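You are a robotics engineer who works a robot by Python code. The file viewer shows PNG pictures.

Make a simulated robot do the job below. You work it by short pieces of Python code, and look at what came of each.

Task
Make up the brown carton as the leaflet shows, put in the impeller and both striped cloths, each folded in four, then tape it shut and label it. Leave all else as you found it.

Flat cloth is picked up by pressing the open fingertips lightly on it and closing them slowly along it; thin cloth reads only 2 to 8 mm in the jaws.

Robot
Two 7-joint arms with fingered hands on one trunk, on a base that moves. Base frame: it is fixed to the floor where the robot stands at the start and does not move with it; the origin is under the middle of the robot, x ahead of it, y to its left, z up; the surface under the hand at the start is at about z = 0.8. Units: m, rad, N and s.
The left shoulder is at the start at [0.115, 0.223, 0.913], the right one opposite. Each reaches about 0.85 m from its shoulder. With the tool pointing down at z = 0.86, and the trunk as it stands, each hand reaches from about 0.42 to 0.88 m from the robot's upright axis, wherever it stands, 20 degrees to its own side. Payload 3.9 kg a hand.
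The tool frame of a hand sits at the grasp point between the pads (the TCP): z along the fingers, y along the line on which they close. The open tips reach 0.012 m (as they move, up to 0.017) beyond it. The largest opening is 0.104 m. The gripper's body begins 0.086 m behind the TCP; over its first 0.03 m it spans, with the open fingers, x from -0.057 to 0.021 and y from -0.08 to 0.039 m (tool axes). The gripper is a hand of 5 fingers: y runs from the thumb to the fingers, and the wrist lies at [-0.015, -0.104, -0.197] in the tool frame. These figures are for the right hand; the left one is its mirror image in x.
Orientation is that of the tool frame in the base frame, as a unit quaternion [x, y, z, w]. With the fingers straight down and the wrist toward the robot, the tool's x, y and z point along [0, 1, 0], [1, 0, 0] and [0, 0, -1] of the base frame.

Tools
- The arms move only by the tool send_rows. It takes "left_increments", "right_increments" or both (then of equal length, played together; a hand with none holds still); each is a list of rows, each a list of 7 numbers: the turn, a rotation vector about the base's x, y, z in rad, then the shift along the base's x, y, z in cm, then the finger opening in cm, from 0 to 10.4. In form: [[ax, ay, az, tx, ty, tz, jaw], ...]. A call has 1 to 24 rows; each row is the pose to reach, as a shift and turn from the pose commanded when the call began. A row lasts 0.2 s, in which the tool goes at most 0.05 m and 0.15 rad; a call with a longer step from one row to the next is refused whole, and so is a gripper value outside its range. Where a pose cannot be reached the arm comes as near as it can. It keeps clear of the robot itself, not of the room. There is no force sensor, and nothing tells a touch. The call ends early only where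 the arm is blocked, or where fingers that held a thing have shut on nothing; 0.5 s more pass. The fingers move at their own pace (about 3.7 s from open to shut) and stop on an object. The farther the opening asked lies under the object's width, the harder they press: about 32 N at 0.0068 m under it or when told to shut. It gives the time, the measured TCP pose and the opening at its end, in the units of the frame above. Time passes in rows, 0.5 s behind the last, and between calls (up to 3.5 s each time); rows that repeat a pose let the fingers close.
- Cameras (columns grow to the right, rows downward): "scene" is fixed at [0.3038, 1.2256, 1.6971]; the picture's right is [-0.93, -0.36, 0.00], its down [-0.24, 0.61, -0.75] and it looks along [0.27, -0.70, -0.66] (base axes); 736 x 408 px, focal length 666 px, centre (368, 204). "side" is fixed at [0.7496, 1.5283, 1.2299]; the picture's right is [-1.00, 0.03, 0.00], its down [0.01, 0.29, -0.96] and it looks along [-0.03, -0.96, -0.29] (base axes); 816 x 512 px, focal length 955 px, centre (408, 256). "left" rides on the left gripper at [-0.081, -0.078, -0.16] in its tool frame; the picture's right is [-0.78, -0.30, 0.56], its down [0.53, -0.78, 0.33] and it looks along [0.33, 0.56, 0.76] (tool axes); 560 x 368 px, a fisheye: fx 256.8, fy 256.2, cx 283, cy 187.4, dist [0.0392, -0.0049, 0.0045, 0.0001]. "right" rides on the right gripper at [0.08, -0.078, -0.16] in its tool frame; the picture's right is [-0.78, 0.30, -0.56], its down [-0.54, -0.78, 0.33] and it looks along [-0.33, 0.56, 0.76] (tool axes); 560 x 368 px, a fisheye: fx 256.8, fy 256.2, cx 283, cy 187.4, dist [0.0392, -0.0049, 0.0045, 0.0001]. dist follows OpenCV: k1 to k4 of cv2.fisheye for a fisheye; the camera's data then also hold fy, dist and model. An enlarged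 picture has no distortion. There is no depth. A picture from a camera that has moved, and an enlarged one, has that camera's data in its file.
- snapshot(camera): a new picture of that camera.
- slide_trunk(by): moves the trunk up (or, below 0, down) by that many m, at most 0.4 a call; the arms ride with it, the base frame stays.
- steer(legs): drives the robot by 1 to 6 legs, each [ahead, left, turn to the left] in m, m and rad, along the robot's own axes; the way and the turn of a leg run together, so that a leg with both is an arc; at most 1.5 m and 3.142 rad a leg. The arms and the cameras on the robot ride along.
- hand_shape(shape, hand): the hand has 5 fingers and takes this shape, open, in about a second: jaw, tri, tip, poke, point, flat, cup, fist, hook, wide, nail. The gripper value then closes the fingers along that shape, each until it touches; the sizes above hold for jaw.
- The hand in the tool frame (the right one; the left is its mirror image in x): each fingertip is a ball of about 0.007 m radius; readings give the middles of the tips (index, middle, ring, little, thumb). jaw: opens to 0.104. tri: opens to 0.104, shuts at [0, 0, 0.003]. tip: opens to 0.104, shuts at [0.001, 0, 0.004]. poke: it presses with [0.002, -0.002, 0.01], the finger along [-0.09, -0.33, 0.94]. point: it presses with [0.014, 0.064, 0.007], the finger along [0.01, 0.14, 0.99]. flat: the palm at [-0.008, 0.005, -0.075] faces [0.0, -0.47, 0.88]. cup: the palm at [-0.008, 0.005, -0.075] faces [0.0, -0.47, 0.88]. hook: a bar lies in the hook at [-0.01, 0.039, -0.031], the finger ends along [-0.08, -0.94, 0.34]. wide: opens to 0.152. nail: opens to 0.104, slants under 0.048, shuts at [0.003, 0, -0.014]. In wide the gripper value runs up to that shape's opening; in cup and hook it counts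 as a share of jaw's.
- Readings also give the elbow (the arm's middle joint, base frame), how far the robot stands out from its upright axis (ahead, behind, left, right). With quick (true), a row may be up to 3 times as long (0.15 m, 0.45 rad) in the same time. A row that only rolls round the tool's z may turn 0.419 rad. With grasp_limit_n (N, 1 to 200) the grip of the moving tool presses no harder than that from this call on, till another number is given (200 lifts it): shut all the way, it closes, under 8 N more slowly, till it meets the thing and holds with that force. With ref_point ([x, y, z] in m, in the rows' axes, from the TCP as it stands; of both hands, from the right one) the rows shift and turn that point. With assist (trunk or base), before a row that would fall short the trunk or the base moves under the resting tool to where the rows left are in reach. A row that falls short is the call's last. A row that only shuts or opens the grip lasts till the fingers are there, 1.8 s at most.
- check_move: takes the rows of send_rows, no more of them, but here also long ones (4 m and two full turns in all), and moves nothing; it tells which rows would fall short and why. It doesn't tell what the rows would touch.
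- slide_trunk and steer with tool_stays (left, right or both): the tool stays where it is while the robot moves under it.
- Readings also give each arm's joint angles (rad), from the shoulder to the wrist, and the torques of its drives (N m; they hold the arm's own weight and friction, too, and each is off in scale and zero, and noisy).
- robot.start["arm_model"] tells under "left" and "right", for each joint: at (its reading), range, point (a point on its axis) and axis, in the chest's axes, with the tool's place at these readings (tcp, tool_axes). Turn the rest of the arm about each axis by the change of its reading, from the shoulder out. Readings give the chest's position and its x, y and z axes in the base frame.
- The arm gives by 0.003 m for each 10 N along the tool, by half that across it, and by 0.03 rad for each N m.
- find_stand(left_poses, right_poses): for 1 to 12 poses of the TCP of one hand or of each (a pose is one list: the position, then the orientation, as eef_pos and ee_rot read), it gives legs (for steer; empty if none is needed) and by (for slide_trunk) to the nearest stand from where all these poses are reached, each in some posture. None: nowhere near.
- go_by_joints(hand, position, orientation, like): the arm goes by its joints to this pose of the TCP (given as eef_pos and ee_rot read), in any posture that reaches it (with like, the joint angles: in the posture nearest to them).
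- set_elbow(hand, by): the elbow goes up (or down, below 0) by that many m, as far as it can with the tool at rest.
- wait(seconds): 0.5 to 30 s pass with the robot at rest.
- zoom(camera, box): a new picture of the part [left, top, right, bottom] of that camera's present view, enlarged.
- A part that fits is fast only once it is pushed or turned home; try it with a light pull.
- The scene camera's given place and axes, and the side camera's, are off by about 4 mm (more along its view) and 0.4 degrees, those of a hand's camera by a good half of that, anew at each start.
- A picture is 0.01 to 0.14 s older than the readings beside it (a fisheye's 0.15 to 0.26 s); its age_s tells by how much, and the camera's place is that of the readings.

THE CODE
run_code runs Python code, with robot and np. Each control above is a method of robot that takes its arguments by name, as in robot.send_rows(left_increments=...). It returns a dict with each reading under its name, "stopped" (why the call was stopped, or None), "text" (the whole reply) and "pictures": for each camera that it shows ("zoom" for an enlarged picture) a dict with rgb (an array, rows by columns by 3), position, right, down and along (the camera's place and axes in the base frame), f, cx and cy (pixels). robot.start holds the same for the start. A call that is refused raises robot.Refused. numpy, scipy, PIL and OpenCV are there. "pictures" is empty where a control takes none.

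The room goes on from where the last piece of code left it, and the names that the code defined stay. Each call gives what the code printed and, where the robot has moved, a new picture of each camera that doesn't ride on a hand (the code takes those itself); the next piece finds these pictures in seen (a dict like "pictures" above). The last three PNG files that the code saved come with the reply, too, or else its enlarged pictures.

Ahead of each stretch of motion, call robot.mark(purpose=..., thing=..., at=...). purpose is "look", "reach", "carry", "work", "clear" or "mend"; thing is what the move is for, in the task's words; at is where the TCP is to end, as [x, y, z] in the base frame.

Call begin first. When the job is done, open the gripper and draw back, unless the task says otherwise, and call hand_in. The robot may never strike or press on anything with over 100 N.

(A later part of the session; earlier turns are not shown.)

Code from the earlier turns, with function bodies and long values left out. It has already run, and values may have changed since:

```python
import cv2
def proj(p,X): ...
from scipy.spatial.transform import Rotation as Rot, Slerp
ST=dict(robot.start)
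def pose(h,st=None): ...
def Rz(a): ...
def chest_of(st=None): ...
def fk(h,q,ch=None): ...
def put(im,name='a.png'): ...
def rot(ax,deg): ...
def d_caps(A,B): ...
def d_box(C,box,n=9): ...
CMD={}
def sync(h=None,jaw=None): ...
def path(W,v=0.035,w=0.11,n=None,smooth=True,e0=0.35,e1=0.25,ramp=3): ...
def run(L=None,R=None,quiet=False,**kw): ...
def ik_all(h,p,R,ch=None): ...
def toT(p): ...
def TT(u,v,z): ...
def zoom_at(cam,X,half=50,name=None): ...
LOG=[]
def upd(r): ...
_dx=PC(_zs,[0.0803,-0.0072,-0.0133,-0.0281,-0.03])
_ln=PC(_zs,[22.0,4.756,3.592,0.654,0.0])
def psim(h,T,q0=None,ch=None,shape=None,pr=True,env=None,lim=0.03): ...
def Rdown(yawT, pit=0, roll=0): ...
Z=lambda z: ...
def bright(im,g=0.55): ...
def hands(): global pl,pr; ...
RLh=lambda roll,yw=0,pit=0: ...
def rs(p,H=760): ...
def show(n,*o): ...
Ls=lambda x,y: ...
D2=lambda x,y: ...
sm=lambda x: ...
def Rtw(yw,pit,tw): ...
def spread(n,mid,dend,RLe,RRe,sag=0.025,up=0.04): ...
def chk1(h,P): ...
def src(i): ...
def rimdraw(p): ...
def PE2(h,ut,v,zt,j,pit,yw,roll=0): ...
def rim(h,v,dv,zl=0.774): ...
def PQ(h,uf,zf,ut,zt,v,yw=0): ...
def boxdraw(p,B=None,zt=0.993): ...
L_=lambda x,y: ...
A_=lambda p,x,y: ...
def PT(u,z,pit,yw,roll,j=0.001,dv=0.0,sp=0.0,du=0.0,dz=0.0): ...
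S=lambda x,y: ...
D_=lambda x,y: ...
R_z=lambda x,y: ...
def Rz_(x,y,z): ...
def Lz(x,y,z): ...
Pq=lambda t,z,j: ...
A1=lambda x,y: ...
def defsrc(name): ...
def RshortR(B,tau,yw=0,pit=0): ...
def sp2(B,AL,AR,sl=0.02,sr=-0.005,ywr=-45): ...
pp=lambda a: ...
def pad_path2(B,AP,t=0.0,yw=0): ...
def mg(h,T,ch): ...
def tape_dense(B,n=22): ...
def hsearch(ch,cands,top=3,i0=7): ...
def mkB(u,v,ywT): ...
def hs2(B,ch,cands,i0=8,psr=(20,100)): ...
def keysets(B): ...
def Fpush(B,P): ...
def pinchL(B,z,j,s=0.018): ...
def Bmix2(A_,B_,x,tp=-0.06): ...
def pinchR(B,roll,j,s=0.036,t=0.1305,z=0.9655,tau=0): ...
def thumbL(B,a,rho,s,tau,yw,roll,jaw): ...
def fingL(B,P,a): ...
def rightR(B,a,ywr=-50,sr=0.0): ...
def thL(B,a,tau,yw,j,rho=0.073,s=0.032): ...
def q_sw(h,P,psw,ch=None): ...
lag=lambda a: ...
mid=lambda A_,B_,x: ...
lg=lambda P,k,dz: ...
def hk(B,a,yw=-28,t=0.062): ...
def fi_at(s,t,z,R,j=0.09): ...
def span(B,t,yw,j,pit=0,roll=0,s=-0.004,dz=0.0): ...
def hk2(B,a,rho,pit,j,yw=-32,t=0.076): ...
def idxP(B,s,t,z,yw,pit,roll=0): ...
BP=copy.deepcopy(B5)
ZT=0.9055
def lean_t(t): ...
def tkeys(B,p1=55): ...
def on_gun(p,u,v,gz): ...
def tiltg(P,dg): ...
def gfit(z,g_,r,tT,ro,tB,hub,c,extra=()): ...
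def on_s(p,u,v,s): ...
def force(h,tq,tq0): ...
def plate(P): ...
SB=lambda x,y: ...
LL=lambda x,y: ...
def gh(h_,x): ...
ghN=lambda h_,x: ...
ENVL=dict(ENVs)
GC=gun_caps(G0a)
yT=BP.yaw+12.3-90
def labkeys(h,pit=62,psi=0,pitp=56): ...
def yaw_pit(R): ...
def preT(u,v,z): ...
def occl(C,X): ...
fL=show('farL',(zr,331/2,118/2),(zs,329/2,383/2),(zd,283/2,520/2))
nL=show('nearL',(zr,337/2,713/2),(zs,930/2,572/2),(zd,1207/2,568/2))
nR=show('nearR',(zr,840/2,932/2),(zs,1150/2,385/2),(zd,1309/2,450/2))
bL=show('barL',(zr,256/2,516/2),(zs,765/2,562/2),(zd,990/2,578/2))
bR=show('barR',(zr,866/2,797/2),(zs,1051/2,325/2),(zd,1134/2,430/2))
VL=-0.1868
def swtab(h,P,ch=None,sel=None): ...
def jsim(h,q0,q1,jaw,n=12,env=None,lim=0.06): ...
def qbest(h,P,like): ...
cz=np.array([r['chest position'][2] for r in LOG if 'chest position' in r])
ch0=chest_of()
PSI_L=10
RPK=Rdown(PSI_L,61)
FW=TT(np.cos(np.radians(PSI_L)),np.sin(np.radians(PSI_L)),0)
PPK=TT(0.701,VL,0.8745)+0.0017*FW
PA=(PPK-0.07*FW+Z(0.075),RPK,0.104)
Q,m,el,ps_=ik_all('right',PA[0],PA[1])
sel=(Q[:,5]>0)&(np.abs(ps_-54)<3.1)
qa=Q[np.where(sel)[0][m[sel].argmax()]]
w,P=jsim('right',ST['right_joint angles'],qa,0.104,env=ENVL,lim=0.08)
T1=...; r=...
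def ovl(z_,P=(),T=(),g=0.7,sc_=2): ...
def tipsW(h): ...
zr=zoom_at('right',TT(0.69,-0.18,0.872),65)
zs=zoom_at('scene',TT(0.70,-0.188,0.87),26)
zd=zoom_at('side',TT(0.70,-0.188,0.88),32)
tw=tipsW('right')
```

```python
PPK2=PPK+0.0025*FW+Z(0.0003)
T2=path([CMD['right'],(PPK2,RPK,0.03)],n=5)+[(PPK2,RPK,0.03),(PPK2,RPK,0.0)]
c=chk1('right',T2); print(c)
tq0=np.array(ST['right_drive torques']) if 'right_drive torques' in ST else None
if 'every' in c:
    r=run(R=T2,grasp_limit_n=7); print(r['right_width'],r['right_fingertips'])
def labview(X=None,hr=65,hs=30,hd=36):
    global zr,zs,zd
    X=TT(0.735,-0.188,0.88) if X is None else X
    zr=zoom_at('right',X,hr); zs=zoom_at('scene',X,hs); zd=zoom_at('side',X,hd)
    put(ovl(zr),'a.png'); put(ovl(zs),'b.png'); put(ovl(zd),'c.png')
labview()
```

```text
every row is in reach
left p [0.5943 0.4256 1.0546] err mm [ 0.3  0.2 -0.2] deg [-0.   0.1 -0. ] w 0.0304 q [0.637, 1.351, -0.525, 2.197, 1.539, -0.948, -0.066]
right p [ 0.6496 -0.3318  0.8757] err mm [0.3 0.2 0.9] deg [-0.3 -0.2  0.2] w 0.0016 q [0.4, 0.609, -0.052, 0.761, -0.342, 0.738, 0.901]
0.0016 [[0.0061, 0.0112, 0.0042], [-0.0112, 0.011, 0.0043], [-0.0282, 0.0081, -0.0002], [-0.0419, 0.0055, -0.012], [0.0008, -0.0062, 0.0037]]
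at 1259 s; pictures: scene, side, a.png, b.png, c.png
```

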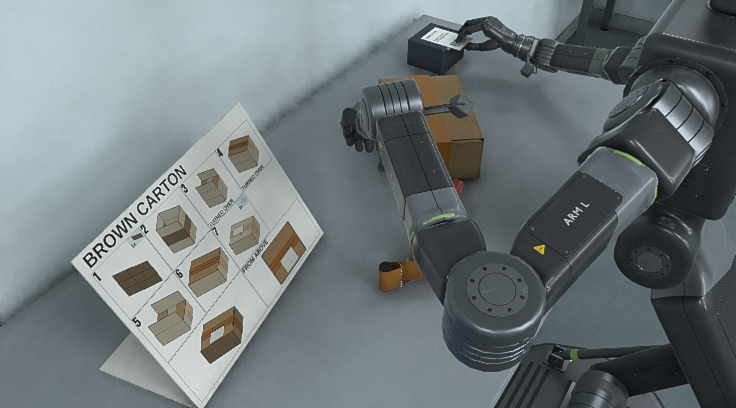

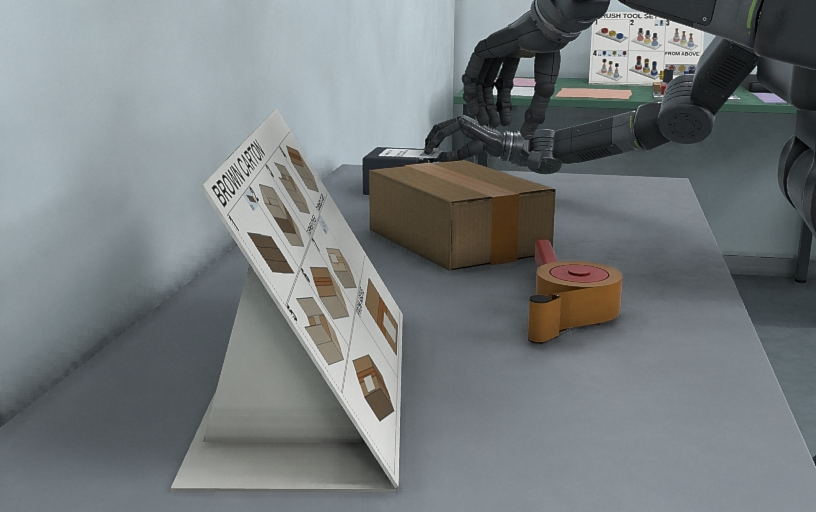

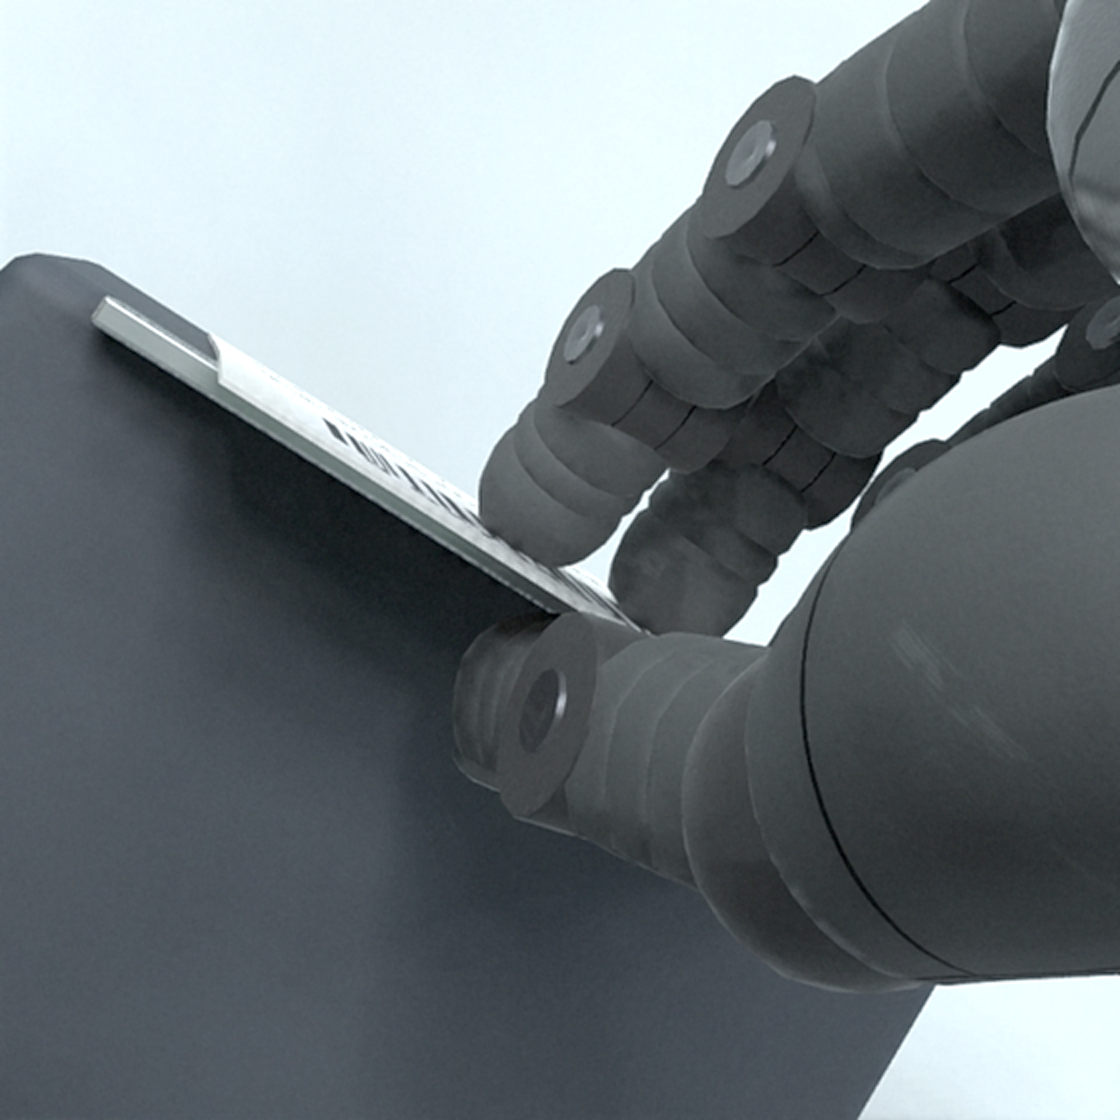

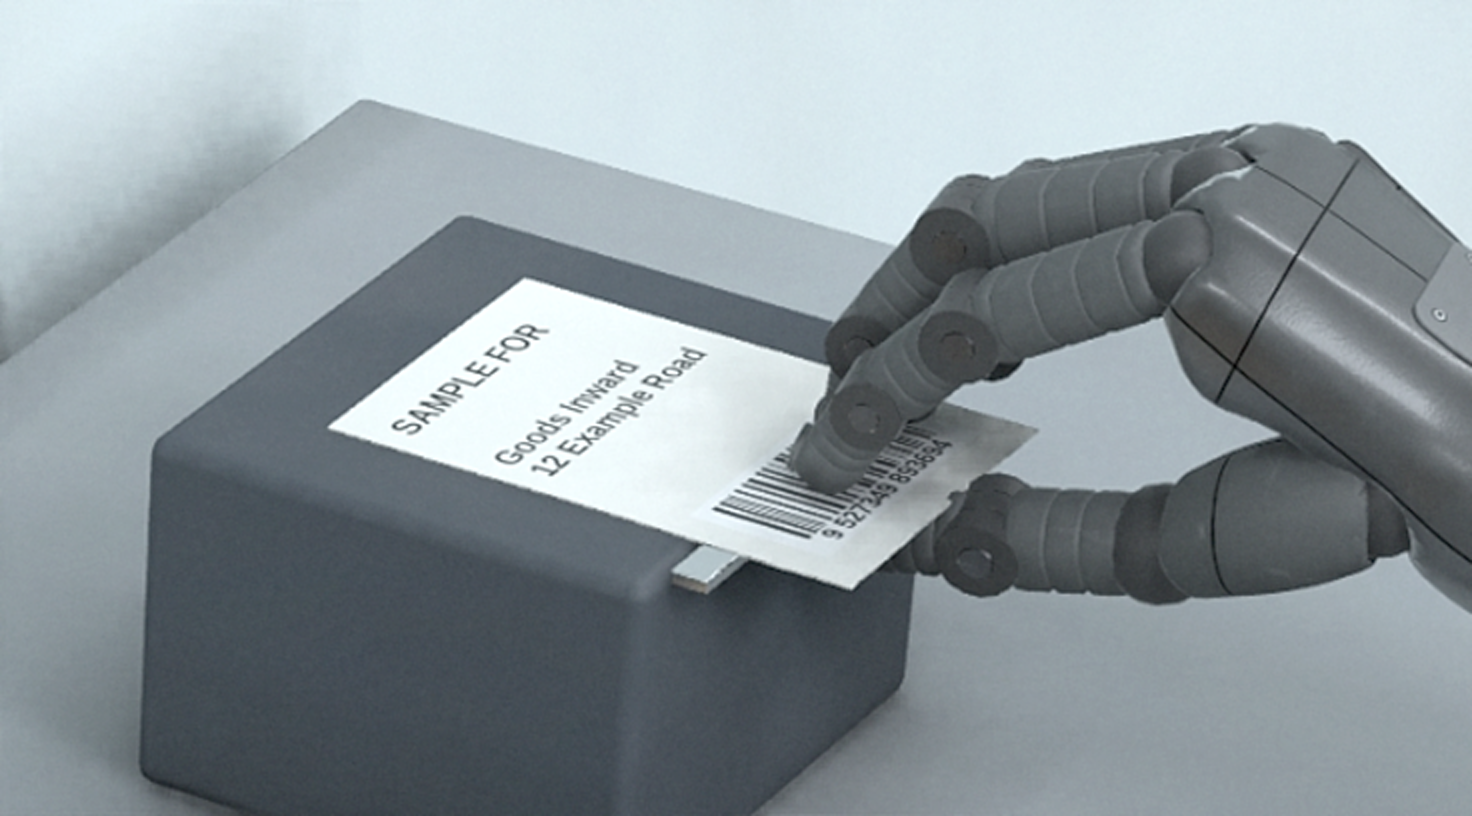

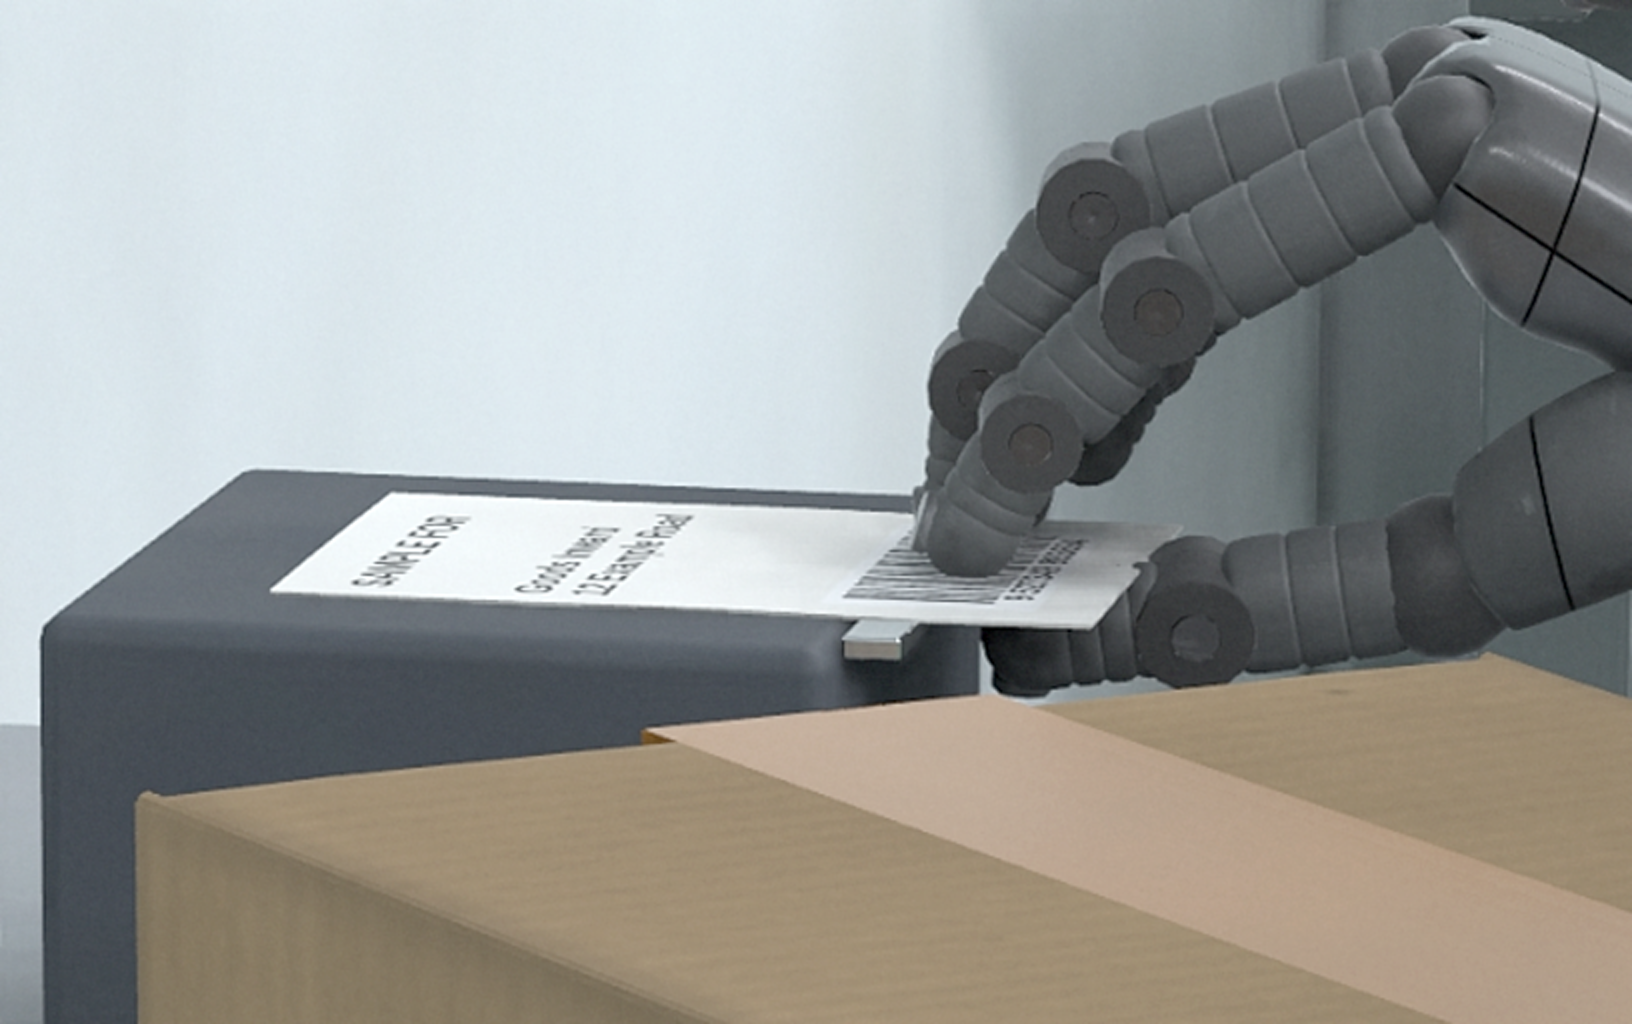

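```python
robot.mark(purpose='carry',thing='label',at=[float(x) for x in BP.P(-0.046,0.046,ZT+0.02)])
U1=TT(1,0,0)
def arcp(h,L=0.098): return PPK2+Z(h)+U1*(L-np.sqrt(L*L-h*h))
T3=[(arcp(h),RPK,0.0) for h in (0.003,0.008,0.015,0.022,0.028,0.031)]
c=chk1('right',T3); print(c)
if 'every' in c:
    r=run(R=T3); print(r['right_width'],r['right_fingertips'])
labview(TT(0.745,-0.188,0.89))
```

```text
every row is in reach
left p [0.5945 0.4252 1.0546] err mm [ 0.5 -0.2 -0.2] deg [-0.   0.1 -0. ] w 0.0304 q [0.637, 1.351, -0.524, 2.197, 1.539, -0.948, -0.066]
right p [ 0.6541 -0.3335  0.9055] err mm [-0.1 -0.4 -0.3] deg [-0.2 -0.   0.1] w 0.0012 q [0.37, 0.656, -0.068, 0.892, -0.339, 0.641, 0.967]
0.0012 [[0.0064, 0.0081, 0.0037], [-0.011, 0.0088, 0.004], [-0.0279, 0.0059, -0.0003], [-0.0419, 0.0055, -0.012], [0.0005, -0.0045, 0.002]]
at 1261 s; pictures: scene, side, a.png, b.png, c.png
```

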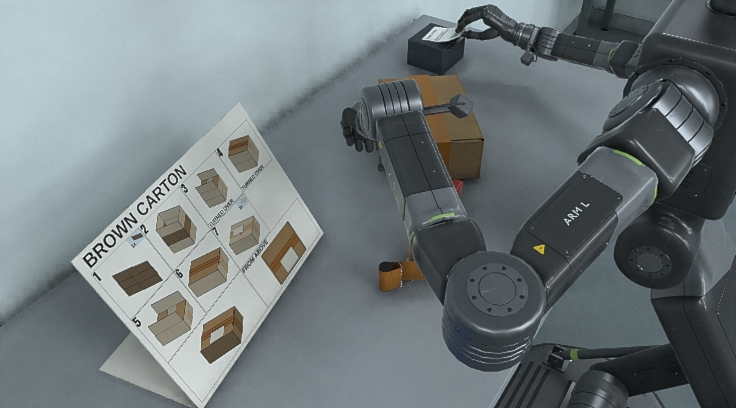

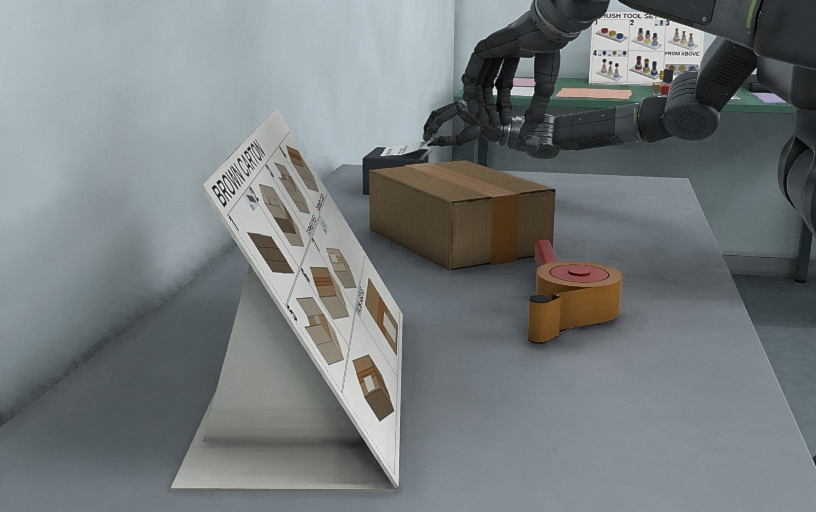

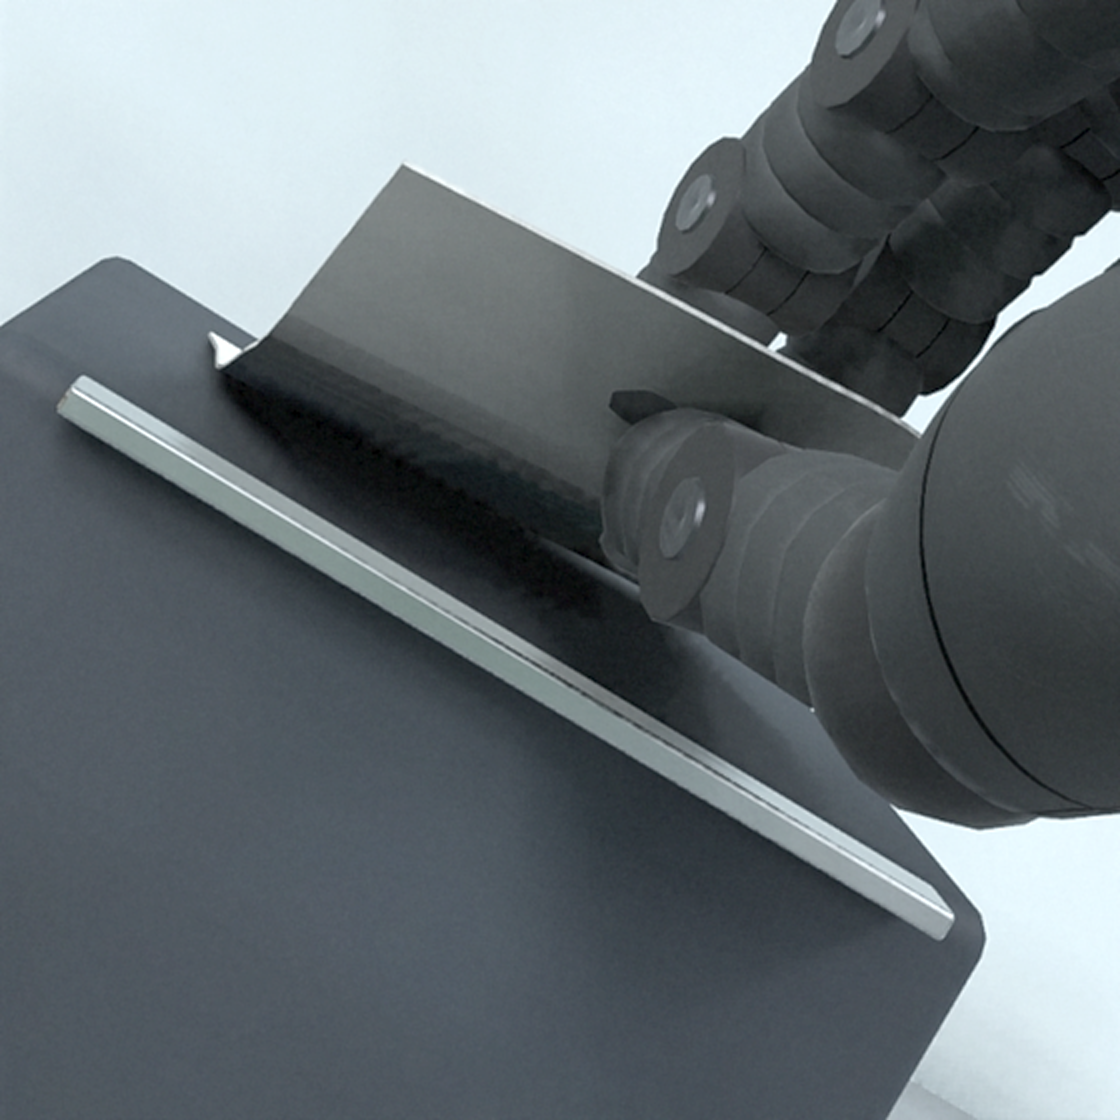

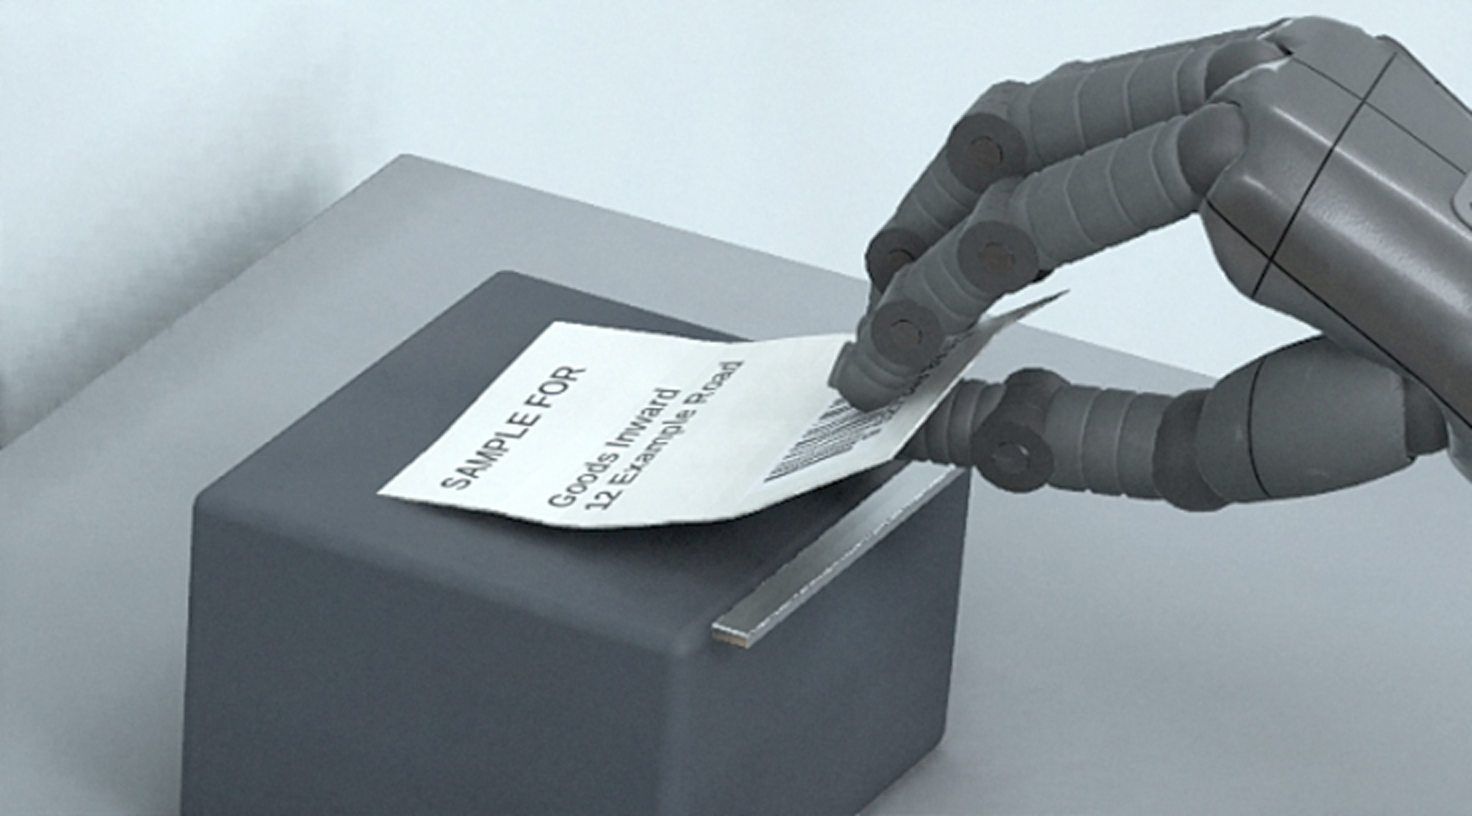

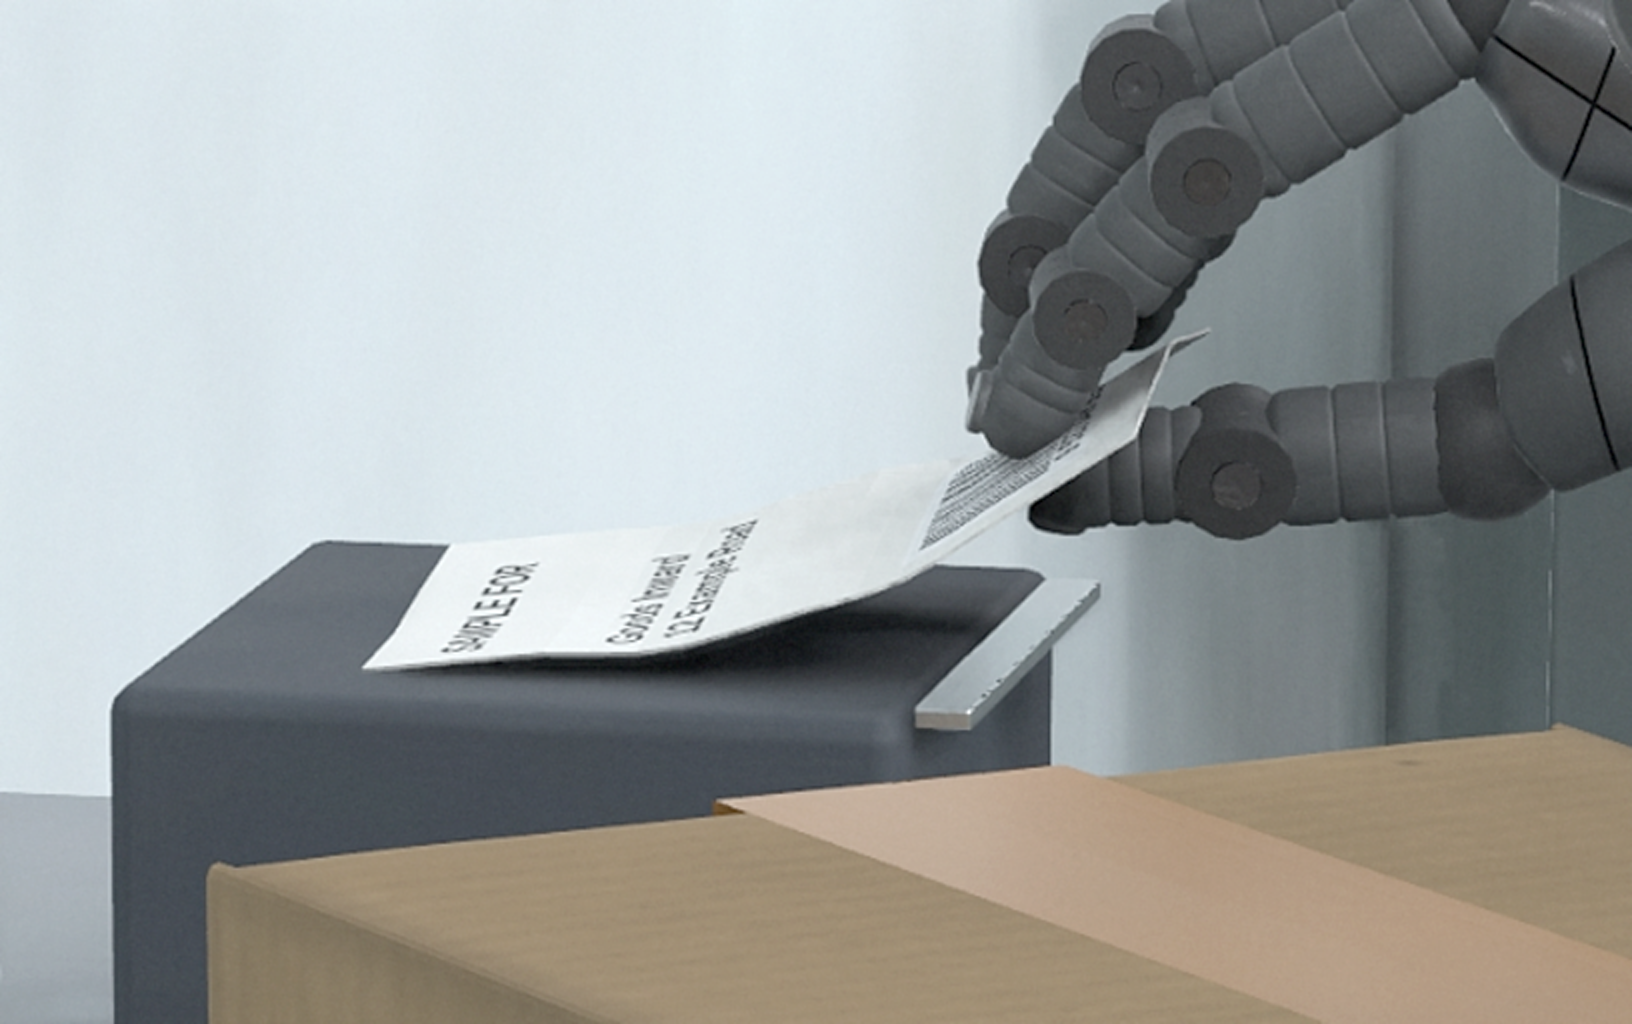

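```python
P4=TT(0.690,-0.178,0.995)
T4=path([CMD['right'],(arcp(0.031)+Z(0.035)+U1*0.003,RPK,0.0),(P4,RPK,0.0)],v=0.018)
psim('right',T4,env=ENVL); c=chk1('right',T4); print(len(T4),c)
if 'every' in c:
    r=run(R=T4); print(r['right_width'],r['right_fingertips'])
labview(TT(0.735,-0.178,0.965),hr=90,hs=36,hd=44)
```

```text
right n 9 ikerr 0.0000 margin 0.87 (J4 row 0) elbow z min 0.994 q [ 0.21  0.84 -0.06  1.31 -0.29  0.36  1.14] {'block': (0.023, 0)}
9 every row is in reach
left p [0.5942 0.4252 1.0547] err mm [ 0.2 -0.2 -0.1] deg [-0.   0.1 -0. ] w 0.0304 q [0.637, 1.351, -0.524, 2.197, 1.539, -0.948, -0.066]
right p [ 0.6367 -0.3214  0.995 ] err mm [ 0.5 -0.5  0. ] deg [-0.1  0.   0. ] w 0.0004 q [0.211, 0.838, -0.056, 1.312, -0.29, 0.36, 1.14]
0.0004 [[0.006, 0.0062, 0.0044], [-0.0111, 0.007, 0.0031], [-0.0267, 0.0063, 0.0001], [-0.0419, 0.0055, -0.012], [0.0005, -0.0045, 0.002]]
at 1263 s; pictures: scene, side, a.png, b.png, c.png
```

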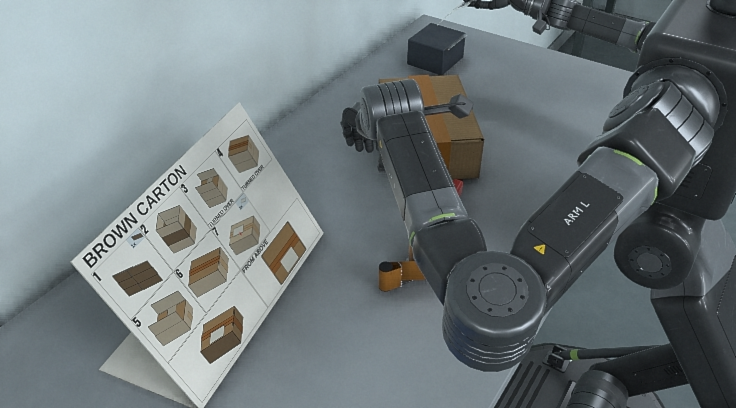

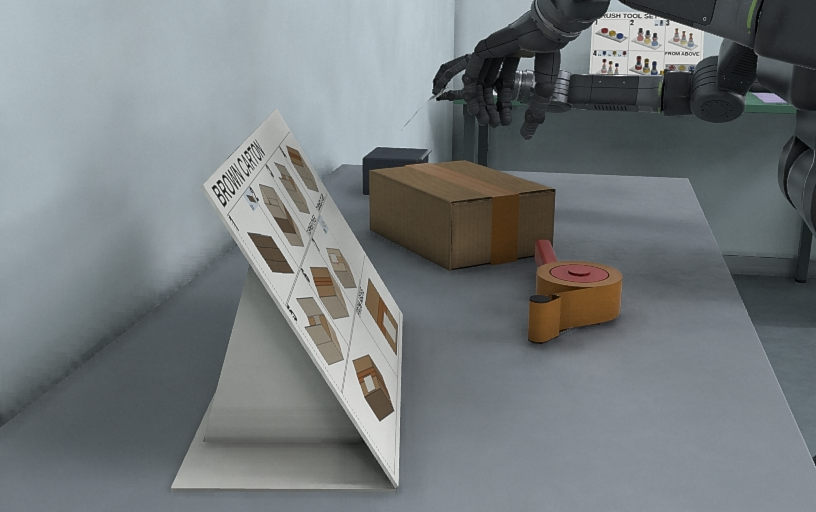

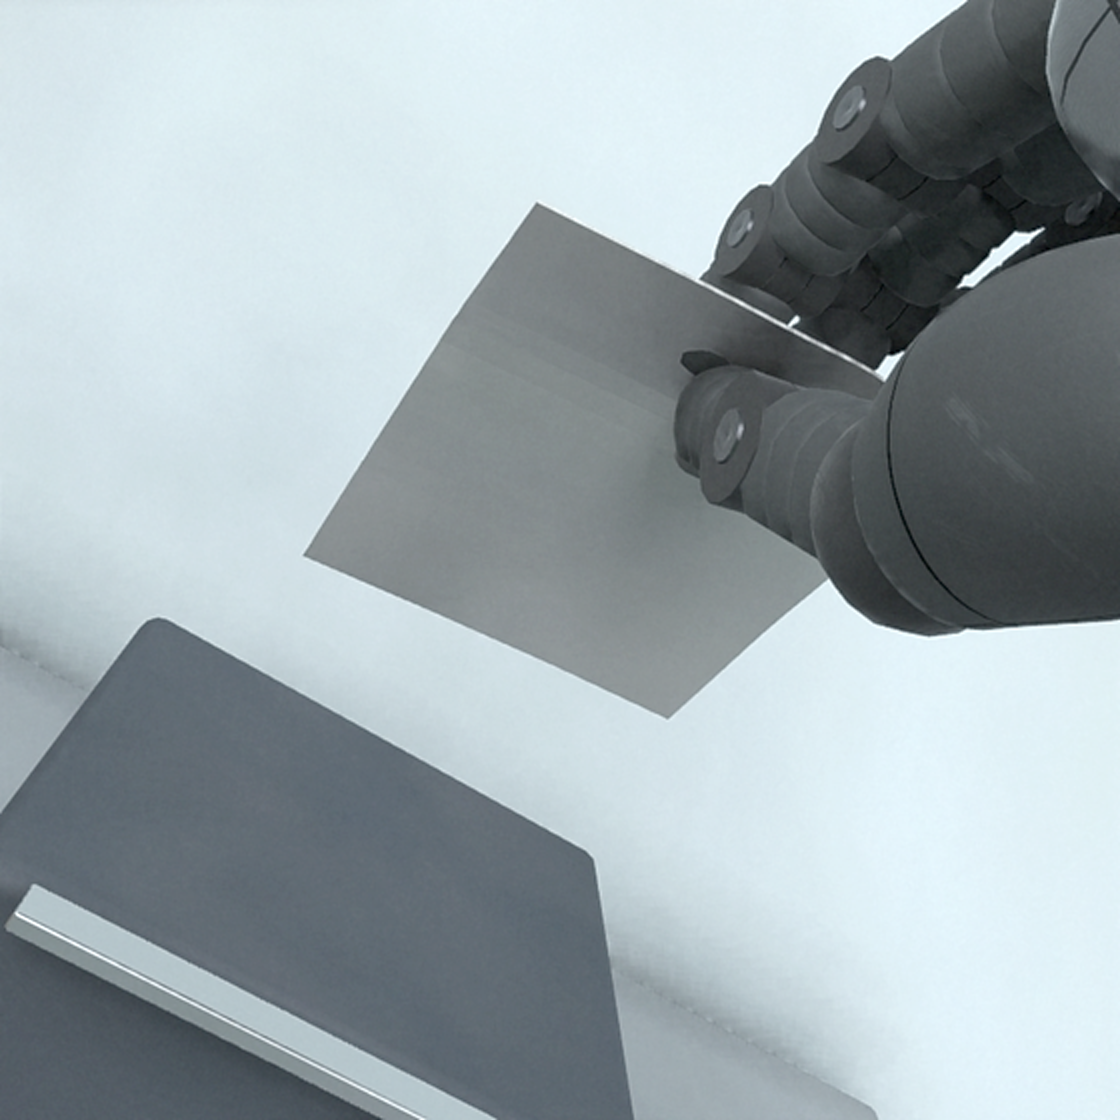

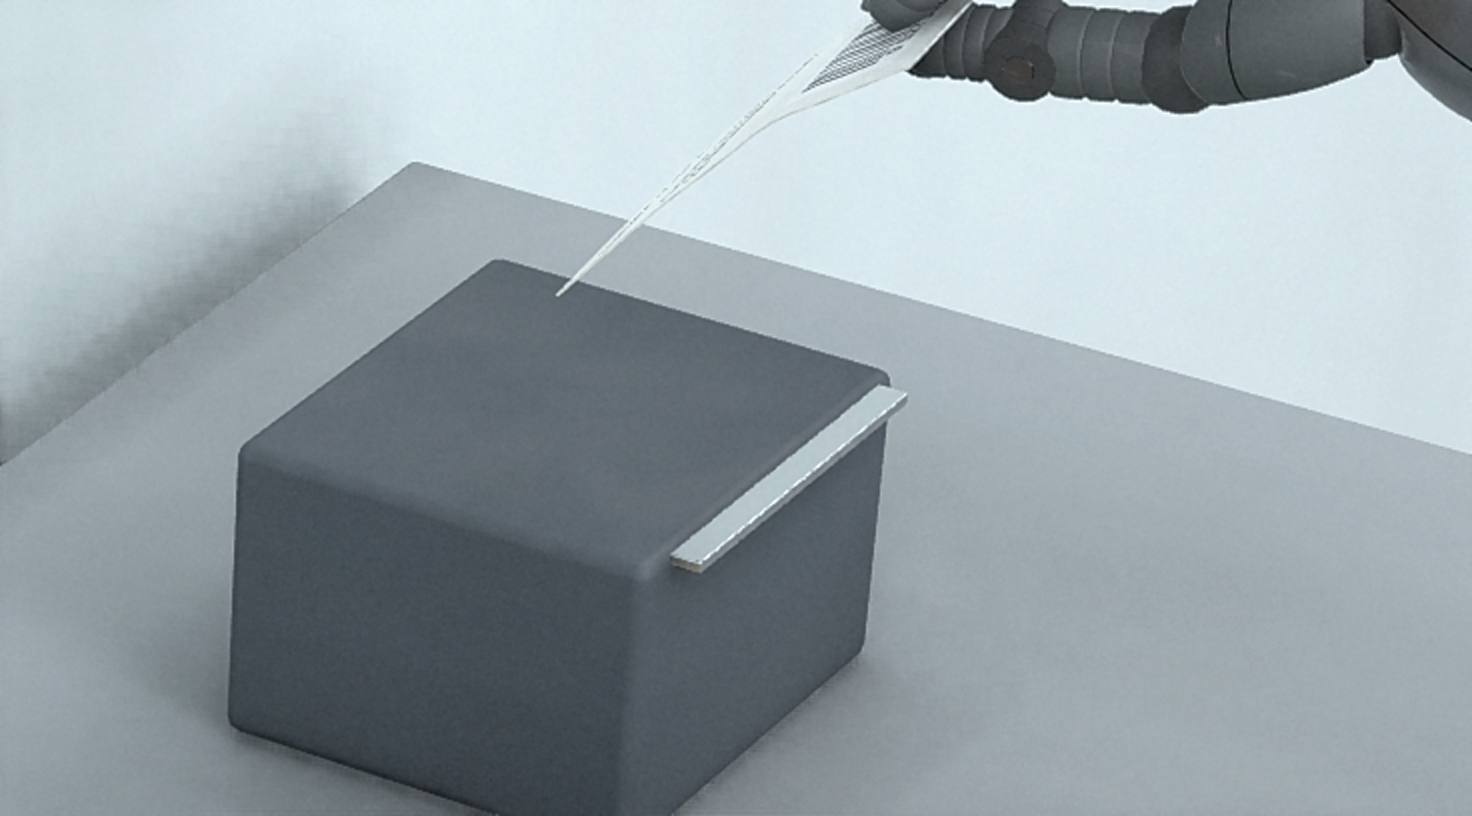

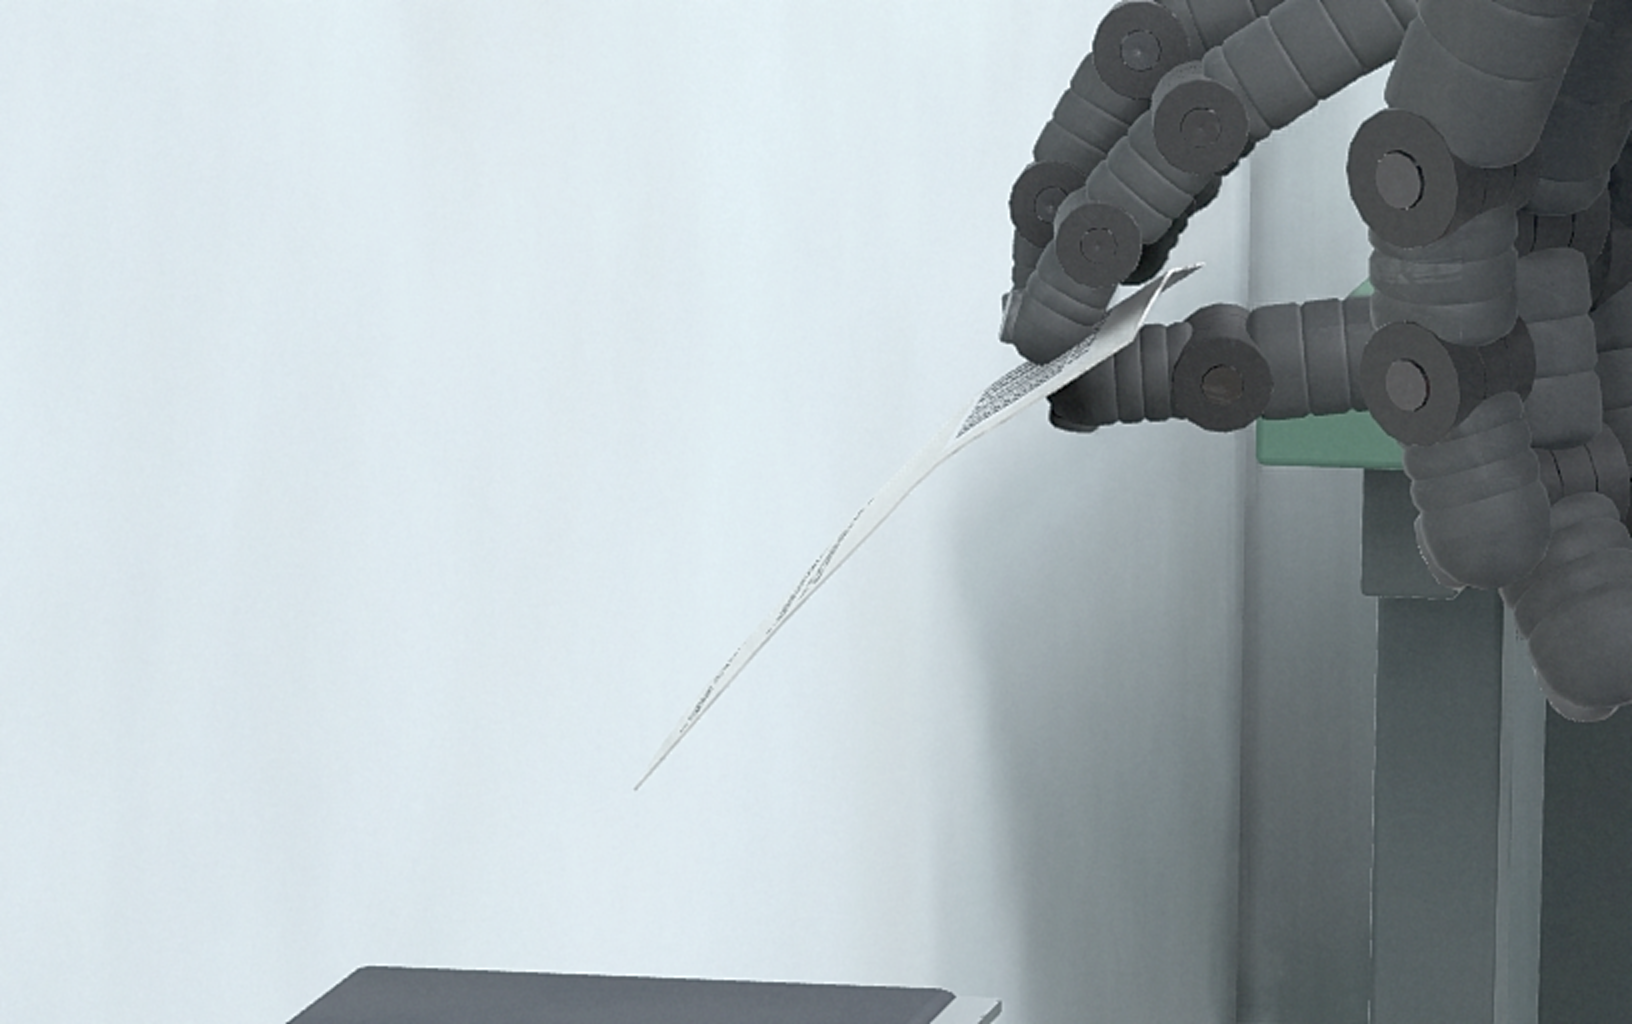

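```python
from scipy.optimize import least_squares
LL,LW=0.1144,0.0762
def lab_pts(x):
    # x: tail centre(3), rotvec(3), hinge a1,a2 ; label axes: X toward nose, Y left, Z printed side
    R_=Rot.from_rotvec(x[3:6]).as_matrix(); p=np.array(x[:3]); out={}; a=0; Y=R_[:,1]
    for k in range(4):
        out['L%d'%k]=p+Y*LW/2; out['R%d'%k]=p-Y*LW/2; out['C%d'%k]=p.copy()
        if k<3:
            if k>0: a+=x[5+k]
            p=p+R_@np.array([np.cos(a),0,-np.sin(a)])*LL/3
    return out
def lab_fit(obs,x0,prior=None):
    def res(x):
        P=lab_pts(x); r_=[(proj(pic,P[k])-np.array([a,b]))*w for k,pic,a,b,w in obs]
        r_=np.concatenate(r_)
        return np.r_[r_,(x[6:]-x0[6:])*5] if prior is None else np.r_[r_,(x-x0)*prior]
    s=least_squares(res,x0,x_scale=[.01]*3+[.1]*5); P=lab_pts(s.x)
    print('res',[round(float(np.linalg.norm(proj(pic,P[k])-np.array([a,b]))),1) for k,pic,a,b,w in obs],'hinges',np.degrees(s.x[6:]).round(1))
    return s.x
pH,RH=pose('right')[:2]
x0=np.r_[pH+TT(-0.012,0,0.006),Rot.from_matrix(Rz(-12.3)@rot((0,1,0),30)).as_rotvec(),0.25,0.08]
obs=[('L0',zr,537/2,203/2,1),('L3',zr,304/2,555/2,1),('R3',zr,668/2,718/2,1),('L1',zr,450/2,322/2,0.3),('L3',zd,635/2,790/2,0.5),('L0',zd,1134/2,343/2,0.5),('R0',zd,1205/2,264/2,0.5),('L1',zd,940/2,460/2,0.2),('L3',zs,557/2,295/2,0.5),('L1',zs,778/2,120/2,0.2)]
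xl=lab_fit(obs,x0); P=lab_pts(xl)
for k in ('L0','R0','C0','C1','C2','L3','R3','C3'): print(k,toT(P[k]).round(4),'tool',(RH.T@(P[k]-pH)).round(4))
RLb=Rot.from_rotvec(xl[3:6]).as_matrix(); print('axes T',(Rz(12.3)@RLb).round(3).T.tolist()); print('axes tool',(RH.T@RLb).round(3).T.tolist())
```

```text
res [1.3, 1.0, 1.8, 2.8, 2.4, 3.4, 6.7, 2.3, 2.8, 4.1] hinges [ 8.7 10.5]
L0 [ 0.6761 -0.1391  1.0005] tool [ 0.0412  0.0012 -0.0092]
R0 [ 0.6774 -0.2151  1.0059] tool [-0.0339  0.0001 -0.0222]
C0 [ 0.6767 -0.1771  1.0032] tool [ 0.0037  0.0007 -0.0157]
C1 [ 0.7089 -0.178   0.9827] tool [-0.0028 -0.002   0.0218]
C2 [ 0.7375 -0.1793  0.9576] tool [-0.009  -0.0104  0.0585]
L3 [ 0.7605 -0.1431  0.925 ] tool [ 0.0227 -0.0248  0.0995]
R3 [ 0.7618 -0.2191  0.9304] tool [-0.0524 -0.0259  0.0865]
C3 [ 0.7611 -0.1811  0.9277] tool [-0.0148 -0.0254  0.093 ]
axes T [[0.843, -0.024, -0.538], [-0.017, 0.997, -0.071], [0.538, 0.069, 0.84]]
axes tool [[-0.17, -0.069, 0.983], [0.985, 0.015, 0.171], [-0.026, 0.997, 0.066]]
at 1263 s; pictures: none, as the robot has not moved
```

```python
LAB_T={k:RH.T@(v-pH) for k,v in P.items()}; RLT=RH.T@RLb
cor=[BP.P(s,t,ZT) for s,t in ((-0.092,0.133),(0.092,0.133),(0.092,-0.131),(-0.092,-0.131))]
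yl=zoom_at('left',BP.P(0,0,ZT),75); yd=zoom_at('side',BP.P(0,0,ZT-0.02),66); ys=zoom_at('scene',BP.P(0,0,ZT),62)
put(ovl(yl,cor),'a.png'); put(ovl(yd,cor),'b.png'); put(ovl(ys,cor),'c.png')
print(toT(BP.P(0,0,0)),BP.yaw)
```

```text
[0.6034 0.1661 0.    ] 27.126063544695874
at 1263 s; pictures: a.png, b.png, c.png
```

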